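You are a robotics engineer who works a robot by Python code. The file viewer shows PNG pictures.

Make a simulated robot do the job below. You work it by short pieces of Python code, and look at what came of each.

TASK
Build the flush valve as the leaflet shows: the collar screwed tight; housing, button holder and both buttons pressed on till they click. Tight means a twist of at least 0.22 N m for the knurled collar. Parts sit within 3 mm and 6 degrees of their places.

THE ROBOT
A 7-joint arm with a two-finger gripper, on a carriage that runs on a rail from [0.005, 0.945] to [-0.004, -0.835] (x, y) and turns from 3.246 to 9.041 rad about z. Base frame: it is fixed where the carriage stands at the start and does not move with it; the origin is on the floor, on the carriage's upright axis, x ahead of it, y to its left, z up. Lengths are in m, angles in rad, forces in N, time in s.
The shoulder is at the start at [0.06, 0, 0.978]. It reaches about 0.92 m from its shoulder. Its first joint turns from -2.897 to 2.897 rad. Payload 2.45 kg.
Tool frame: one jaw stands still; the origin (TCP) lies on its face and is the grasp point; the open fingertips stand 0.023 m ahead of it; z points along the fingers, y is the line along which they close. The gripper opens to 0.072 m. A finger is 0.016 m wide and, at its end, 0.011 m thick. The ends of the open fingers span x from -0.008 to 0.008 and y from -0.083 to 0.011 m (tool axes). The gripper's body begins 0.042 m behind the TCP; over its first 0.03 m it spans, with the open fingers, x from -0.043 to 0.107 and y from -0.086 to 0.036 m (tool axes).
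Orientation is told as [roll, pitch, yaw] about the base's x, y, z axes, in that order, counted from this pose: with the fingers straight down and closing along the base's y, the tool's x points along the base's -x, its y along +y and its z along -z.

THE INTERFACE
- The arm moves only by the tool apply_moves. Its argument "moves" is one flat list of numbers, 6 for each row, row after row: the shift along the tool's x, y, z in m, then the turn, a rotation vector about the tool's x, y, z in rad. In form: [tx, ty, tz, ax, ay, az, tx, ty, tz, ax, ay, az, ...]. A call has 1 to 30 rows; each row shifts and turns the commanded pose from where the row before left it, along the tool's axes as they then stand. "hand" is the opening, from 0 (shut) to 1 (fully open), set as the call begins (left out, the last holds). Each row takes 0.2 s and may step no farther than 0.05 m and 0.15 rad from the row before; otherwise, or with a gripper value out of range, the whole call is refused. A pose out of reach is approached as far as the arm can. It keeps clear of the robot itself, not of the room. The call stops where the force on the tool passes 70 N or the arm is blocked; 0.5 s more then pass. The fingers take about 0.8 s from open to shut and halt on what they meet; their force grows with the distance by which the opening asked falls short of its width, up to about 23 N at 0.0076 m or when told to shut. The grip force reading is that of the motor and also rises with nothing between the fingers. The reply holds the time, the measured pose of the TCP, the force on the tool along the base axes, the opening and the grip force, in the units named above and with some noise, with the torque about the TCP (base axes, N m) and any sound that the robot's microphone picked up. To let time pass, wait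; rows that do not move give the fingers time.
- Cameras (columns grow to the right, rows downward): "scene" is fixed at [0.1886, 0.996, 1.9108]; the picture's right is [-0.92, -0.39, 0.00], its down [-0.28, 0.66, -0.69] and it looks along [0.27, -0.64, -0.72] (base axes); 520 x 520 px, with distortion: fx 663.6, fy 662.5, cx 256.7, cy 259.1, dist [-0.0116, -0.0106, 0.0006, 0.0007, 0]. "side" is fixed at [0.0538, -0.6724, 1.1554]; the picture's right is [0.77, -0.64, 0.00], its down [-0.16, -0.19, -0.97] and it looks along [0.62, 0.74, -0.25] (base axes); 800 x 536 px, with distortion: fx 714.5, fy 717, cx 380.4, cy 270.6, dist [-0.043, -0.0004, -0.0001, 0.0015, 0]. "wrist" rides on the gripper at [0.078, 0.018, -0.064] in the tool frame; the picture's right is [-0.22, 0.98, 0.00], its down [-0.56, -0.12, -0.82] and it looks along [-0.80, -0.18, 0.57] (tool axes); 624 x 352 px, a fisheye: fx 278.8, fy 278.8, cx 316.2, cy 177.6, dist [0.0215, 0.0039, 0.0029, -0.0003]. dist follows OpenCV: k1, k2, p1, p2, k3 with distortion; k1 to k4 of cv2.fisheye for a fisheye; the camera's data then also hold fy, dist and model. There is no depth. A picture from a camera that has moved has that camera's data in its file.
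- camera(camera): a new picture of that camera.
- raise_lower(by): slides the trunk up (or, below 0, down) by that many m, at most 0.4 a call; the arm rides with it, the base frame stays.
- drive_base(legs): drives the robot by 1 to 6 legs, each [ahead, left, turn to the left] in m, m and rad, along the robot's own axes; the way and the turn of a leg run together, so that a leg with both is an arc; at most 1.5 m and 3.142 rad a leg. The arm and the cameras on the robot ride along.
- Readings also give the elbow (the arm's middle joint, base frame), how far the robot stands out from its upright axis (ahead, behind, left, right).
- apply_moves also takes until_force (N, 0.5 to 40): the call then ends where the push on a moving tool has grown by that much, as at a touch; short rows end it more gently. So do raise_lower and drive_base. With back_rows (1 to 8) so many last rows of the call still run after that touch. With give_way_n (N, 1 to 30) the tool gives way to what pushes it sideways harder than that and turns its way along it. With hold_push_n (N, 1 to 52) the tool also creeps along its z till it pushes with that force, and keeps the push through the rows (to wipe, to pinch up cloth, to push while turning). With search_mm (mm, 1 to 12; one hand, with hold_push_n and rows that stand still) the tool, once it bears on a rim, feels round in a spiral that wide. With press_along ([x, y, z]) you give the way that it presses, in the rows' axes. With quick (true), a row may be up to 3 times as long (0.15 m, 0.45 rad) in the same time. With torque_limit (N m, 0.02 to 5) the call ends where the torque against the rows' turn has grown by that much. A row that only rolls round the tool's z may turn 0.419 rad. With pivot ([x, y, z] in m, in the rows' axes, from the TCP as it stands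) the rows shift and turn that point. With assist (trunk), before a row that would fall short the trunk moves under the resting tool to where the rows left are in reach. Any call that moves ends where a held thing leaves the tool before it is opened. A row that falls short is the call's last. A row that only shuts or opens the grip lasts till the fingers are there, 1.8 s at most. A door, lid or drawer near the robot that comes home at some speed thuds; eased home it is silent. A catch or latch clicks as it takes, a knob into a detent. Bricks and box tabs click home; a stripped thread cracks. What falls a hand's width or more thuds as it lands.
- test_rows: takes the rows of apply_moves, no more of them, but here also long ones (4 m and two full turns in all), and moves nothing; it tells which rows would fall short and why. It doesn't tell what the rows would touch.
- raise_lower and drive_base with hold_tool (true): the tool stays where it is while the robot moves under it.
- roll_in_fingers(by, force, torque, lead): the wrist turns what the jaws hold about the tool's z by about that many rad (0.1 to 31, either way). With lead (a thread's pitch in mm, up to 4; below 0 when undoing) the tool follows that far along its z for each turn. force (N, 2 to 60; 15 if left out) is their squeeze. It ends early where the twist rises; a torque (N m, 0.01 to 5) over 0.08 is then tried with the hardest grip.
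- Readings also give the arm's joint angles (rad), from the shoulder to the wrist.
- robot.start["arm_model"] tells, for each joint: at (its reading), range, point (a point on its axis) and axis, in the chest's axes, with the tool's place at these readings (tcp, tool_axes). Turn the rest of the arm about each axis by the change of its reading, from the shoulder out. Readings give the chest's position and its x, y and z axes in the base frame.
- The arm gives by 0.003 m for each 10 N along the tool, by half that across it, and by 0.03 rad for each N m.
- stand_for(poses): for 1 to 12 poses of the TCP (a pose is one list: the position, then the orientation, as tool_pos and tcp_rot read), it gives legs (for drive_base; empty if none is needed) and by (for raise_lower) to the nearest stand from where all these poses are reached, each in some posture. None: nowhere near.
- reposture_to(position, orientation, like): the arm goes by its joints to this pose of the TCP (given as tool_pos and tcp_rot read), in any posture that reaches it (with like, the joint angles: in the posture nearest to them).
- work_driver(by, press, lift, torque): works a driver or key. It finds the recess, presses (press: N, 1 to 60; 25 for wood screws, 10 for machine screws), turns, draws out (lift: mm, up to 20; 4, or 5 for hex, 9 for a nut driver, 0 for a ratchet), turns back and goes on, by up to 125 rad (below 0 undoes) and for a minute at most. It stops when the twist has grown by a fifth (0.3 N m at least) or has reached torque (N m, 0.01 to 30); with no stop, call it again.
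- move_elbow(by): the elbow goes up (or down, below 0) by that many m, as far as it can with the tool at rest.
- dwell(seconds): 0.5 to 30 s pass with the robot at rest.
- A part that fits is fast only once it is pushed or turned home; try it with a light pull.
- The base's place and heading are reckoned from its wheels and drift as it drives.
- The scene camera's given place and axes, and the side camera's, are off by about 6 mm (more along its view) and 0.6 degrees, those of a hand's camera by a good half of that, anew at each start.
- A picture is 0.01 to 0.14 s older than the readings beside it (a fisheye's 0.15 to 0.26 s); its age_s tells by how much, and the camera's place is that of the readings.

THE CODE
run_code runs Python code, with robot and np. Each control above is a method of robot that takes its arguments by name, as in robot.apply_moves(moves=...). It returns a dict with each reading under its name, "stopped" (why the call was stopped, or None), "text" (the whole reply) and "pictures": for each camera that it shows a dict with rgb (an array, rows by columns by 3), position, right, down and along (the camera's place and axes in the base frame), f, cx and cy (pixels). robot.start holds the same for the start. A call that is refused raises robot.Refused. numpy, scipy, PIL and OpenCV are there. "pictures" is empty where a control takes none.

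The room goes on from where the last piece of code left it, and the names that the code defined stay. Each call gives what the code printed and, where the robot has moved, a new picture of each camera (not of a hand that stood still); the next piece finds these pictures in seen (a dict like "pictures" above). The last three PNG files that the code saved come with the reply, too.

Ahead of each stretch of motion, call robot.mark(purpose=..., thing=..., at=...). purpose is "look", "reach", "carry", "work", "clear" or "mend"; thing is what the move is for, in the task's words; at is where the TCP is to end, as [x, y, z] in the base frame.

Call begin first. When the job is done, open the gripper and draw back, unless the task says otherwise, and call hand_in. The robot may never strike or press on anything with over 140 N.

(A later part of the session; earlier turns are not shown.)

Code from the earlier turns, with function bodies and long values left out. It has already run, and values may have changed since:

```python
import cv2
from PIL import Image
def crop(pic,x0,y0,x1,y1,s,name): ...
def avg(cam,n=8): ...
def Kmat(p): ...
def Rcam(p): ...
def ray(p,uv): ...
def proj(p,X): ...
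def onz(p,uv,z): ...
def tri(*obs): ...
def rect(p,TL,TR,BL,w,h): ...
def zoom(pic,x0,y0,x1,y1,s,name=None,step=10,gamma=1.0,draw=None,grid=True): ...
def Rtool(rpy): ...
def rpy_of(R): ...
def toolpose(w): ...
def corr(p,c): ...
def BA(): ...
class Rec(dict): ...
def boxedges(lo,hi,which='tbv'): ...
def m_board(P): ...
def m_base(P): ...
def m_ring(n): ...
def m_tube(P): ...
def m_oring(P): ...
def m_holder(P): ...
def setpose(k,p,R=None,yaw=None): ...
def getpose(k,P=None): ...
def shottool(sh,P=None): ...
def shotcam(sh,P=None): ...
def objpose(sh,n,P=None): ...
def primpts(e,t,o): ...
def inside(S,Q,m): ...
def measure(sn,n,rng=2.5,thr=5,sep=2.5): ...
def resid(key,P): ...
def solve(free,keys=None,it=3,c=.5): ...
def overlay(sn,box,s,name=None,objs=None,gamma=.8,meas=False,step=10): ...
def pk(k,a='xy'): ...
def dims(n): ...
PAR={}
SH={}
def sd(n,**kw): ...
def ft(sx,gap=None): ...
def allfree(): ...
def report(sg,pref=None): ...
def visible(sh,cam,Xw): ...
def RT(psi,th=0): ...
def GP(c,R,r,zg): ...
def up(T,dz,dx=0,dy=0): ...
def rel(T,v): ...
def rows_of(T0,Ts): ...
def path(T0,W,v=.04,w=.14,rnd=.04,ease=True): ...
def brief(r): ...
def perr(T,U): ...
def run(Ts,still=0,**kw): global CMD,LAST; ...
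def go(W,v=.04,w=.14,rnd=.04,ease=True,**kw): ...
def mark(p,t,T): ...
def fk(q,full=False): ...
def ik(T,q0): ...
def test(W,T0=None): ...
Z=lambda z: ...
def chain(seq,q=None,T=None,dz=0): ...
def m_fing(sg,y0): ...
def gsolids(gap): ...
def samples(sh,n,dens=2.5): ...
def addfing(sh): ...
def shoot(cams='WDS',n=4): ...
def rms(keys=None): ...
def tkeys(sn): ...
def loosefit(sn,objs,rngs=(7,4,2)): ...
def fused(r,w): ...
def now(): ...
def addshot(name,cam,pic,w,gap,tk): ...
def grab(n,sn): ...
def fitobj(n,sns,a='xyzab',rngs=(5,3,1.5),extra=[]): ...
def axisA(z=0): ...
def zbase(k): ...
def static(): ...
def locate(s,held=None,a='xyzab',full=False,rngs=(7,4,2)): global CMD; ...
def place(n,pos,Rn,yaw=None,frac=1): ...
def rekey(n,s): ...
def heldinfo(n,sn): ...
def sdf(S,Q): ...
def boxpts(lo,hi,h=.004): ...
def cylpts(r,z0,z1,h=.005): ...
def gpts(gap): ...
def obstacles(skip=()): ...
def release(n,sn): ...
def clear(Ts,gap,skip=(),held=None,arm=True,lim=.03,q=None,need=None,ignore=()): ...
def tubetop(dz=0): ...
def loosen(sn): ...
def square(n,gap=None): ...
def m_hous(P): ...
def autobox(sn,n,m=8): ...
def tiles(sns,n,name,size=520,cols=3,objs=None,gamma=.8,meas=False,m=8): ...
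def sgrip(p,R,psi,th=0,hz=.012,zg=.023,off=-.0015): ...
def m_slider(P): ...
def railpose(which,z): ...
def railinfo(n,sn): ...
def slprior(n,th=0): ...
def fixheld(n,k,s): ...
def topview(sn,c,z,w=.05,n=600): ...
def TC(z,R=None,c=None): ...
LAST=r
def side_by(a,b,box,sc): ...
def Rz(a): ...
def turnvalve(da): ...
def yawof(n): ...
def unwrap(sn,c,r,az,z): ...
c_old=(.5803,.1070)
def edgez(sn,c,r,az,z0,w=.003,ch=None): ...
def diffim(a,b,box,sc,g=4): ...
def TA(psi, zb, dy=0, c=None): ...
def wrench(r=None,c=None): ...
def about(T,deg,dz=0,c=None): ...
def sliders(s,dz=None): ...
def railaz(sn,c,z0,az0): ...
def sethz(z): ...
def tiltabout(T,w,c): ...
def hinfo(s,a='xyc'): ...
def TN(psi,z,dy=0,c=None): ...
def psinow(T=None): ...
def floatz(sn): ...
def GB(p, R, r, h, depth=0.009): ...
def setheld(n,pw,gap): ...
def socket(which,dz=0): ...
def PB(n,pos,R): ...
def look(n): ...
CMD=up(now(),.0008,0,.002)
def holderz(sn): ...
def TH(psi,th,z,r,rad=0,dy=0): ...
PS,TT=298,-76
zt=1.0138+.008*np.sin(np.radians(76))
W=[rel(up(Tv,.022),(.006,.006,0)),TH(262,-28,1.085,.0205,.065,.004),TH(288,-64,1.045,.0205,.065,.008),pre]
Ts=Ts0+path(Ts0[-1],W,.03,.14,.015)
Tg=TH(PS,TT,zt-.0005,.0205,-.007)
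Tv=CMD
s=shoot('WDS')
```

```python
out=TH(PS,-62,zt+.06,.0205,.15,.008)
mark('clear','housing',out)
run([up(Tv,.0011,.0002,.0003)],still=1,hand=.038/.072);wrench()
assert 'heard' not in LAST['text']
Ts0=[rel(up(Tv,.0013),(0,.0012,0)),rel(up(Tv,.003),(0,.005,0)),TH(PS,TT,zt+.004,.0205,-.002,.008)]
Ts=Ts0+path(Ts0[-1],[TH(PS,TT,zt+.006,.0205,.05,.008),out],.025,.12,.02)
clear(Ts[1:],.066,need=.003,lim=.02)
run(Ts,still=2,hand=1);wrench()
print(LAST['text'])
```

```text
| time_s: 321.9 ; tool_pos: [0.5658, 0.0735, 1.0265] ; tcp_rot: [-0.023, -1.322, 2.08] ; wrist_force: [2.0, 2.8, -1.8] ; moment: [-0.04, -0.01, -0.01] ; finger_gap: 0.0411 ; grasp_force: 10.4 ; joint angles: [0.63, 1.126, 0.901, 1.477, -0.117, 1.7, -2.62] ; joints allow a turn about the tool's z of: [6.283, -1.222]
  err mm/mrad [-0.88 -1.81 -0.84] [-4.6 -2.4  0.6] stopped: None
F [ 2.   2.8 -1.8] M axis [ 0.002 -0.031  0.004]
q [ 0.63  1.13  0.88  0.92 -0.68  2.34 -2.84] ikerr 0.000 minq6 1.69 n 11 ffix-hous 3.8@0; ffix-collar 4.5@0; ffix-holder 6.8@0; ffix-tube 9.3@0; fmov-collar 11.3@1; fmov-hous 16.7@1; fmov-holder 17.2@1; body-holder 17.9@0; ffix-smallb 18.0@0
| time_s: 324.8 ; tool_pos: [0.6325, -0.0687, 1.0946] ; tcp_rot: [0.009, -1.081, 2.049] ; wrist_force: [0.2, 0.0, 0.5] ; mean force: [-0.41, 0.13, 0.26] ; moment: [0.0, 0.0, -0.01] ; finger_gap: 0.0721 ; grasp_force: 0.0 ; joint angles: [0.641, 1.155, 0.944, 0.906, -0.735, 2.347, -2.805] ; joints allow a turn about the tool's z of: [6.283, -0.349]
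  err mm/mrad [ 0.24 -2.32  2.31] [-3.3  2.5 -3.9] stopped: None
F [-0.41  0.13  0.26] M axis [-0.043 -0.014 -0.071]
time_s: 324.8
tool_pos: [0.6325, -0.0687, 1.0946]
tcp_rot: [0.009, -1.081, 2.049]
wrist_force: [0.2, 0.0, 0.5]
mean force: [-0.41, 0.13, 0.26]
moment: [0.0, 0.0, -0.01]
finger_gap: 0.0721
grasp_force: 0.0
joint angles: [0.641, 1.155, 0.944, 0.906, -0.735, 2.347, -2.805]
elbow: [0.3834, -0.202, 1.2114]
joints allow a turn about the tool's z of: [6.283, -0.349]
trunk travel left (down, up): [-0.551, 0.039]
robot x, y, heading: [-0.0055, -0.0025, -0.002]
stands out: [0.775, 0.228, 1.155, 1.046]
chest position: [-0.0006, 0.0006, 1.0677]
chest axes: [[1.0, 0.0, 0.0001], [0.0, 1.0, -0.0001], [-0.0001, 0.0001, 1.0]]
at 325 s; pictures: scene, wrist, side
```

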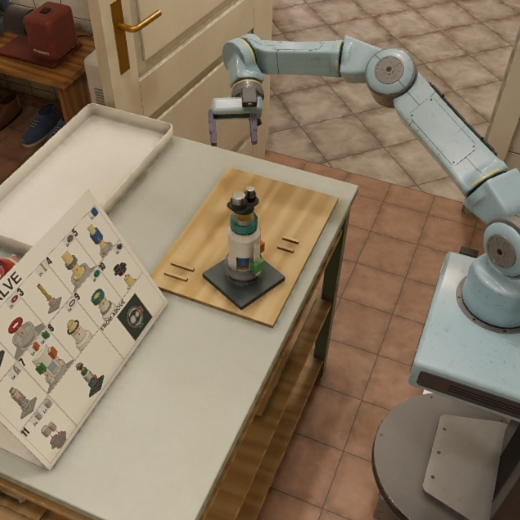

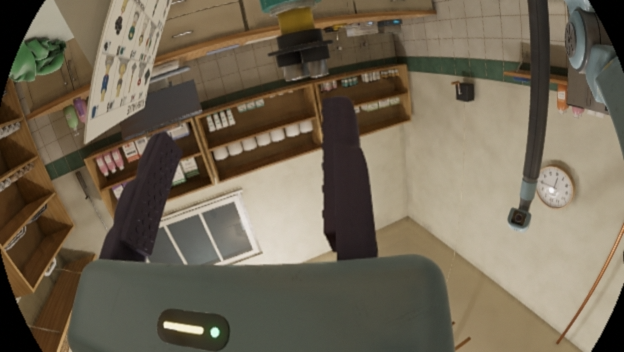

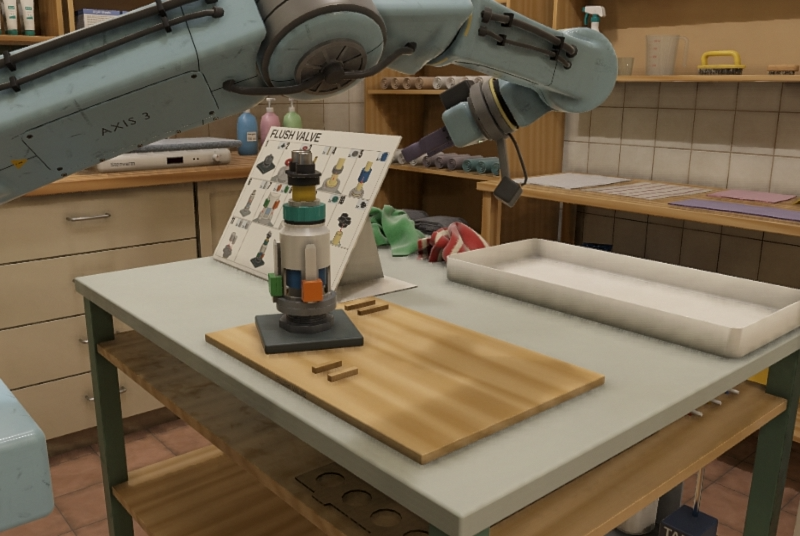

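```python
r=robot.dwell(seconds=1.0);LAST=r;print([l for l in r['text'].split('\n') if 'heard' in l])
s=shoot('WDS',n=8);hinfo(s,'xy');sliders(s[1:])
fitobj('holder',s[1:],'xyzc',(3,2,1.5));print('holder yaw',yawof('holder')%360,'wanted',270+yawof('base'))
fitobj('collar',s[1:],'xyz',(3,2,1.5))
for n in('bigb','smallb'): fitobj(n,s[1:],'xyz',(2,1.5))
print('float',floatz(s[1]),'before mishap',edgez('D43',c_old,.024,np.arange(214,236,1.),.9035,.006,2),'holder',holderz(s[1]))
Image.fromarray(np.hstack([side_by('D86',s[1],(250,135,370,360),4.5),diffim('D86',s[1],(250,135,370,360),4.5)])).save('a.png')
Image.fromarray(cv2.resize(SH[s[2]]['pic']['rgb'][175:315,190:300],None,fx=7,fy=7,interpolation=cv2.INTER_CUBIC)).save('b.png')
A=robot.start['pictures']['side']['rgb'];Image.fromarray(np.vstack([A,SH[s[1]]['pic']['rgb']])).save('c.png')
```

```text
[]
['W117', 'D117', 'S117']
base0 [0.5773 0.0971 0.8332] axis [0. 0. 1.] x [ 0.9054 -0.4245  0.    ] sd [0.13 0.15 3.44]
D117 base 0.33/132
S117 base 0.12/122
housP [0.5774 0.0973 0.8819] axis [0. 0. 1.] x [-0.9063  0.4226  0.    ] sd [0.16 0.24]
D117 hous 0.19/77
S117 hous 0.15/46
hous yaw -25.0 base -25.12 window top 931.71 (home 931.8)
greenP [0.5414 0.1124 0.8942] axis [0. 0. 1.] x [ 0.9063 -0.4226  0.    ] sd [0.26 0.43 0.27]
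D117 green 0.16/12
S117 green 0.45/18
orangeP [0.5609 0.0584 0.894 ] axis [0. 0. 1.] x [0.4226 0.9063 0.    ] sd [0.34 0.48 0.29]
D117 orange 0.20/12
S117 orange 0.19/10
slider yaws [-22.73 -22.98]
holderP94 [0.5778 0.0973 1.0395] axis [0.0126 0.0066 0.9999] x [-0.4308 -0.9024  0.0114] sd [ 0.32  0.45  0.2  15.95]
D117 holder 0.12/25
S117 holder 0.15/11
holder yaw 244.48203317220674 wanted 244.88371320981628
collarP44 [0.5777 0.0973 0.995 ] axis [0. 0. 1.] x [1. 0. 0.] sd [0.21 0.3  0.16]
D117 collar 0.19/42
S117 collar 0.37/31
bigbP [0.5828 0.1092 1.0549] axis [0. 0. 1.] x [1. 0. 0.] sd [0.31 0.42 0.24]
D117 bigb 0.25/14
S117 bigb 0.15/13
smallbP112 [0.5711 0.0825 1.056 ] axis [-0.0056  0.0011  1.    ] x [ 0.9037 -0.4281  0.0055] sd [0.4  0.52 0.24]
D117 smallb 0.44/13
S117 smallb 0.41/8
float 903.97 before mishap 904.53 holder 1039.61
at 326 s; pictures: scene, wrist, side, a.png, b.png, c.png
```

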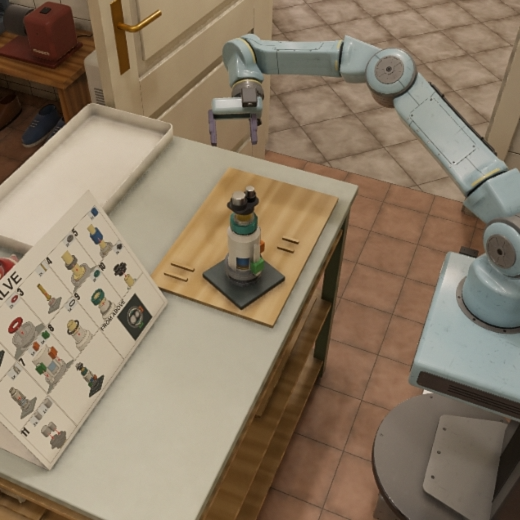

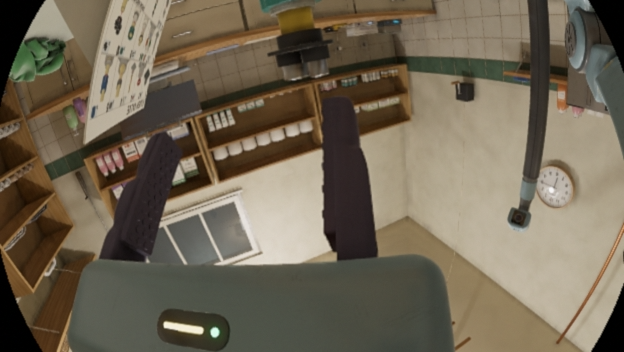

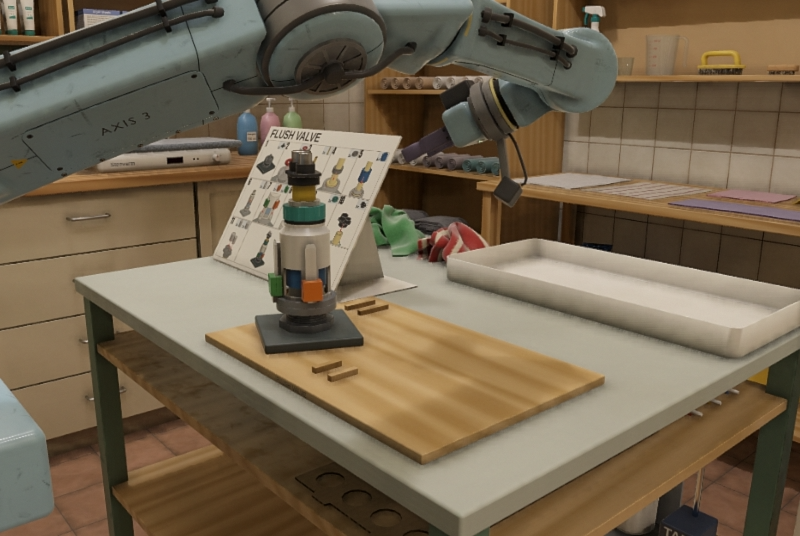

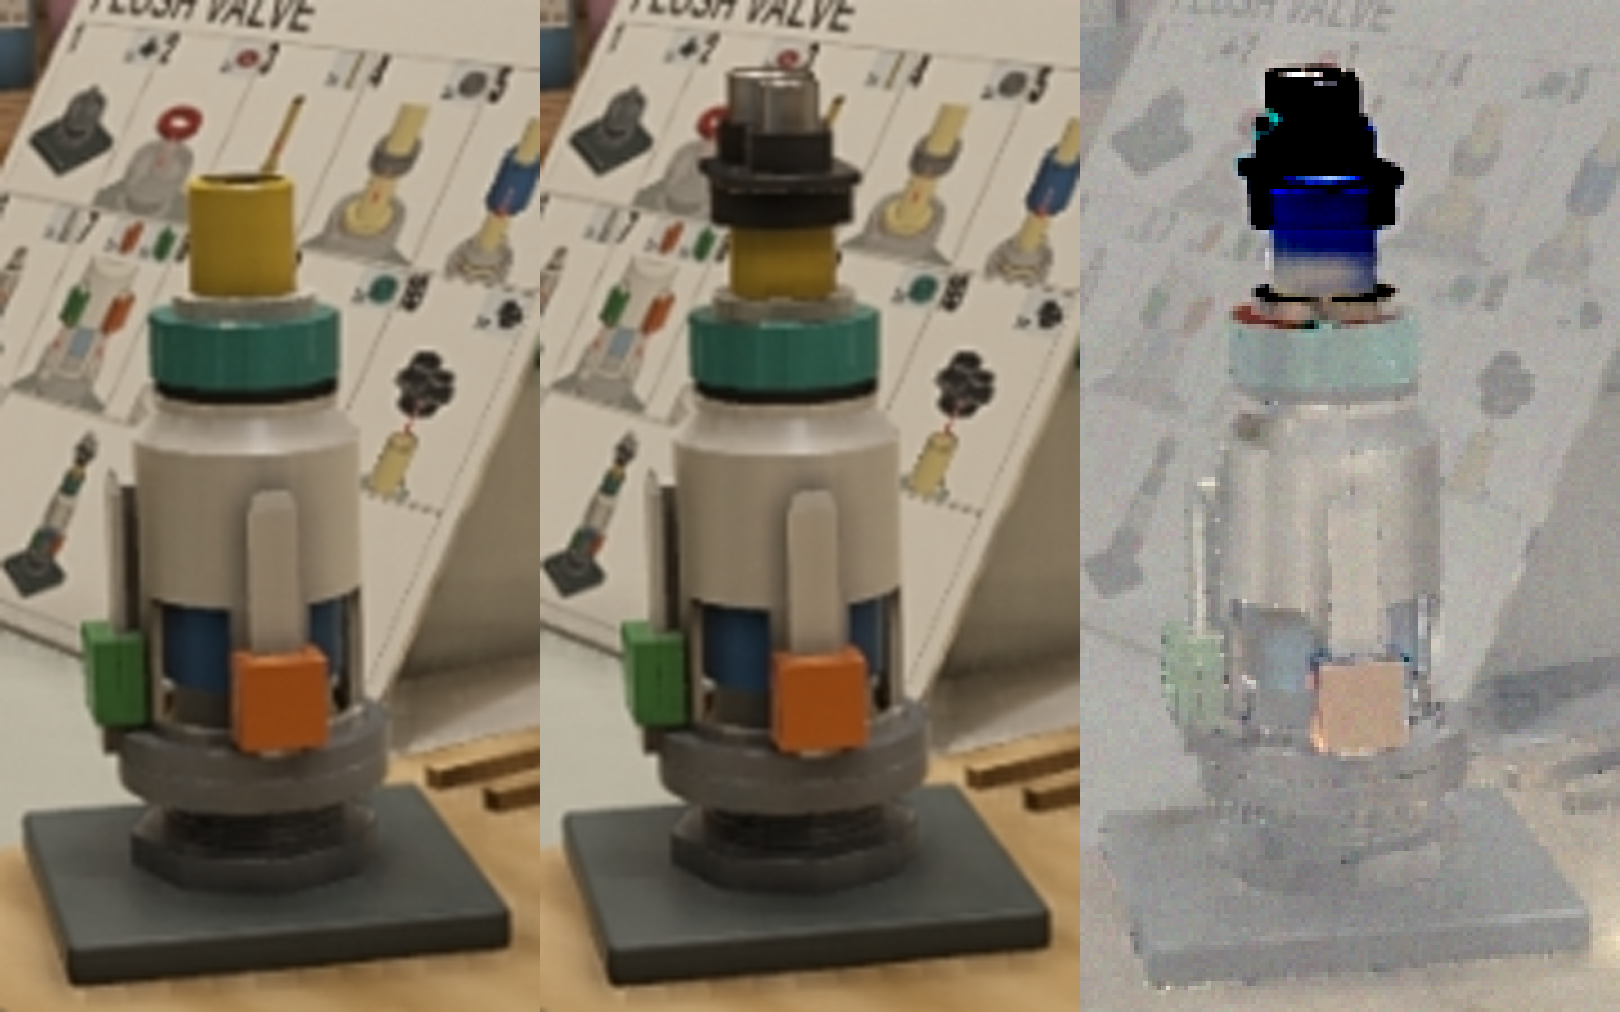

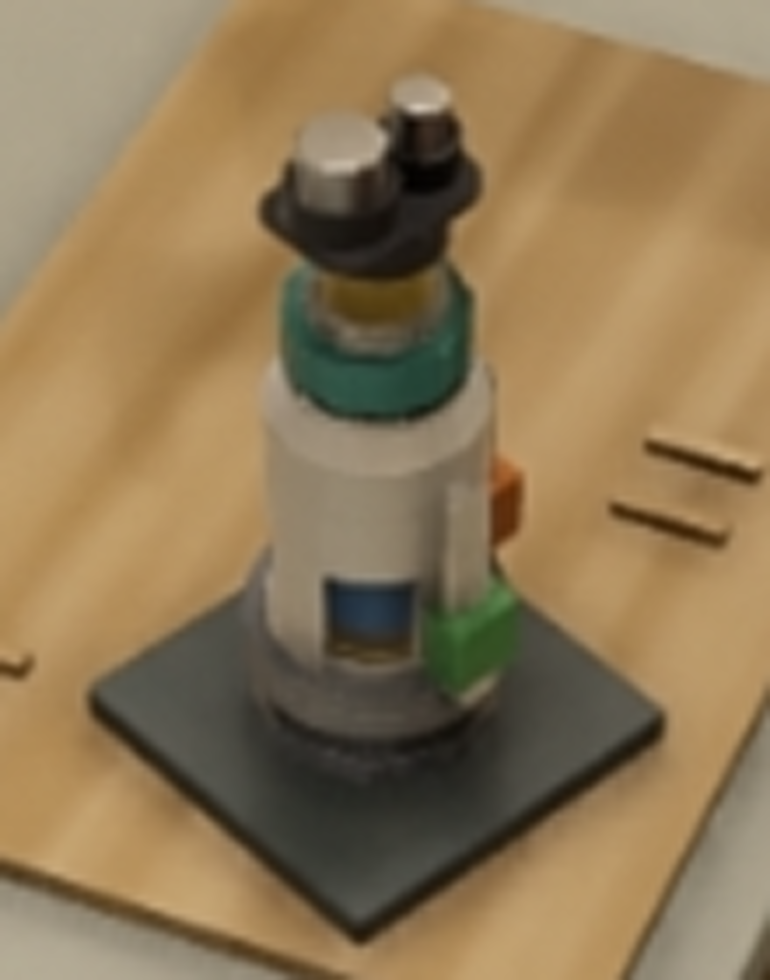

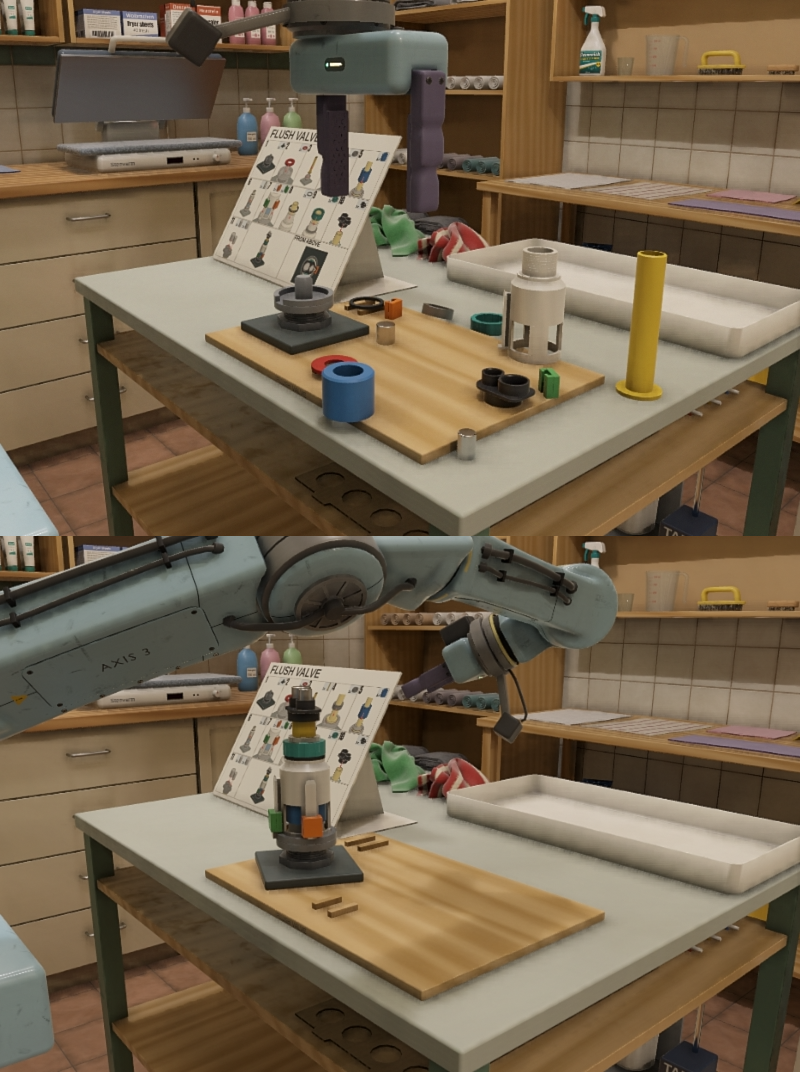

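Request:
hand_in()

```text
Handed in.
```

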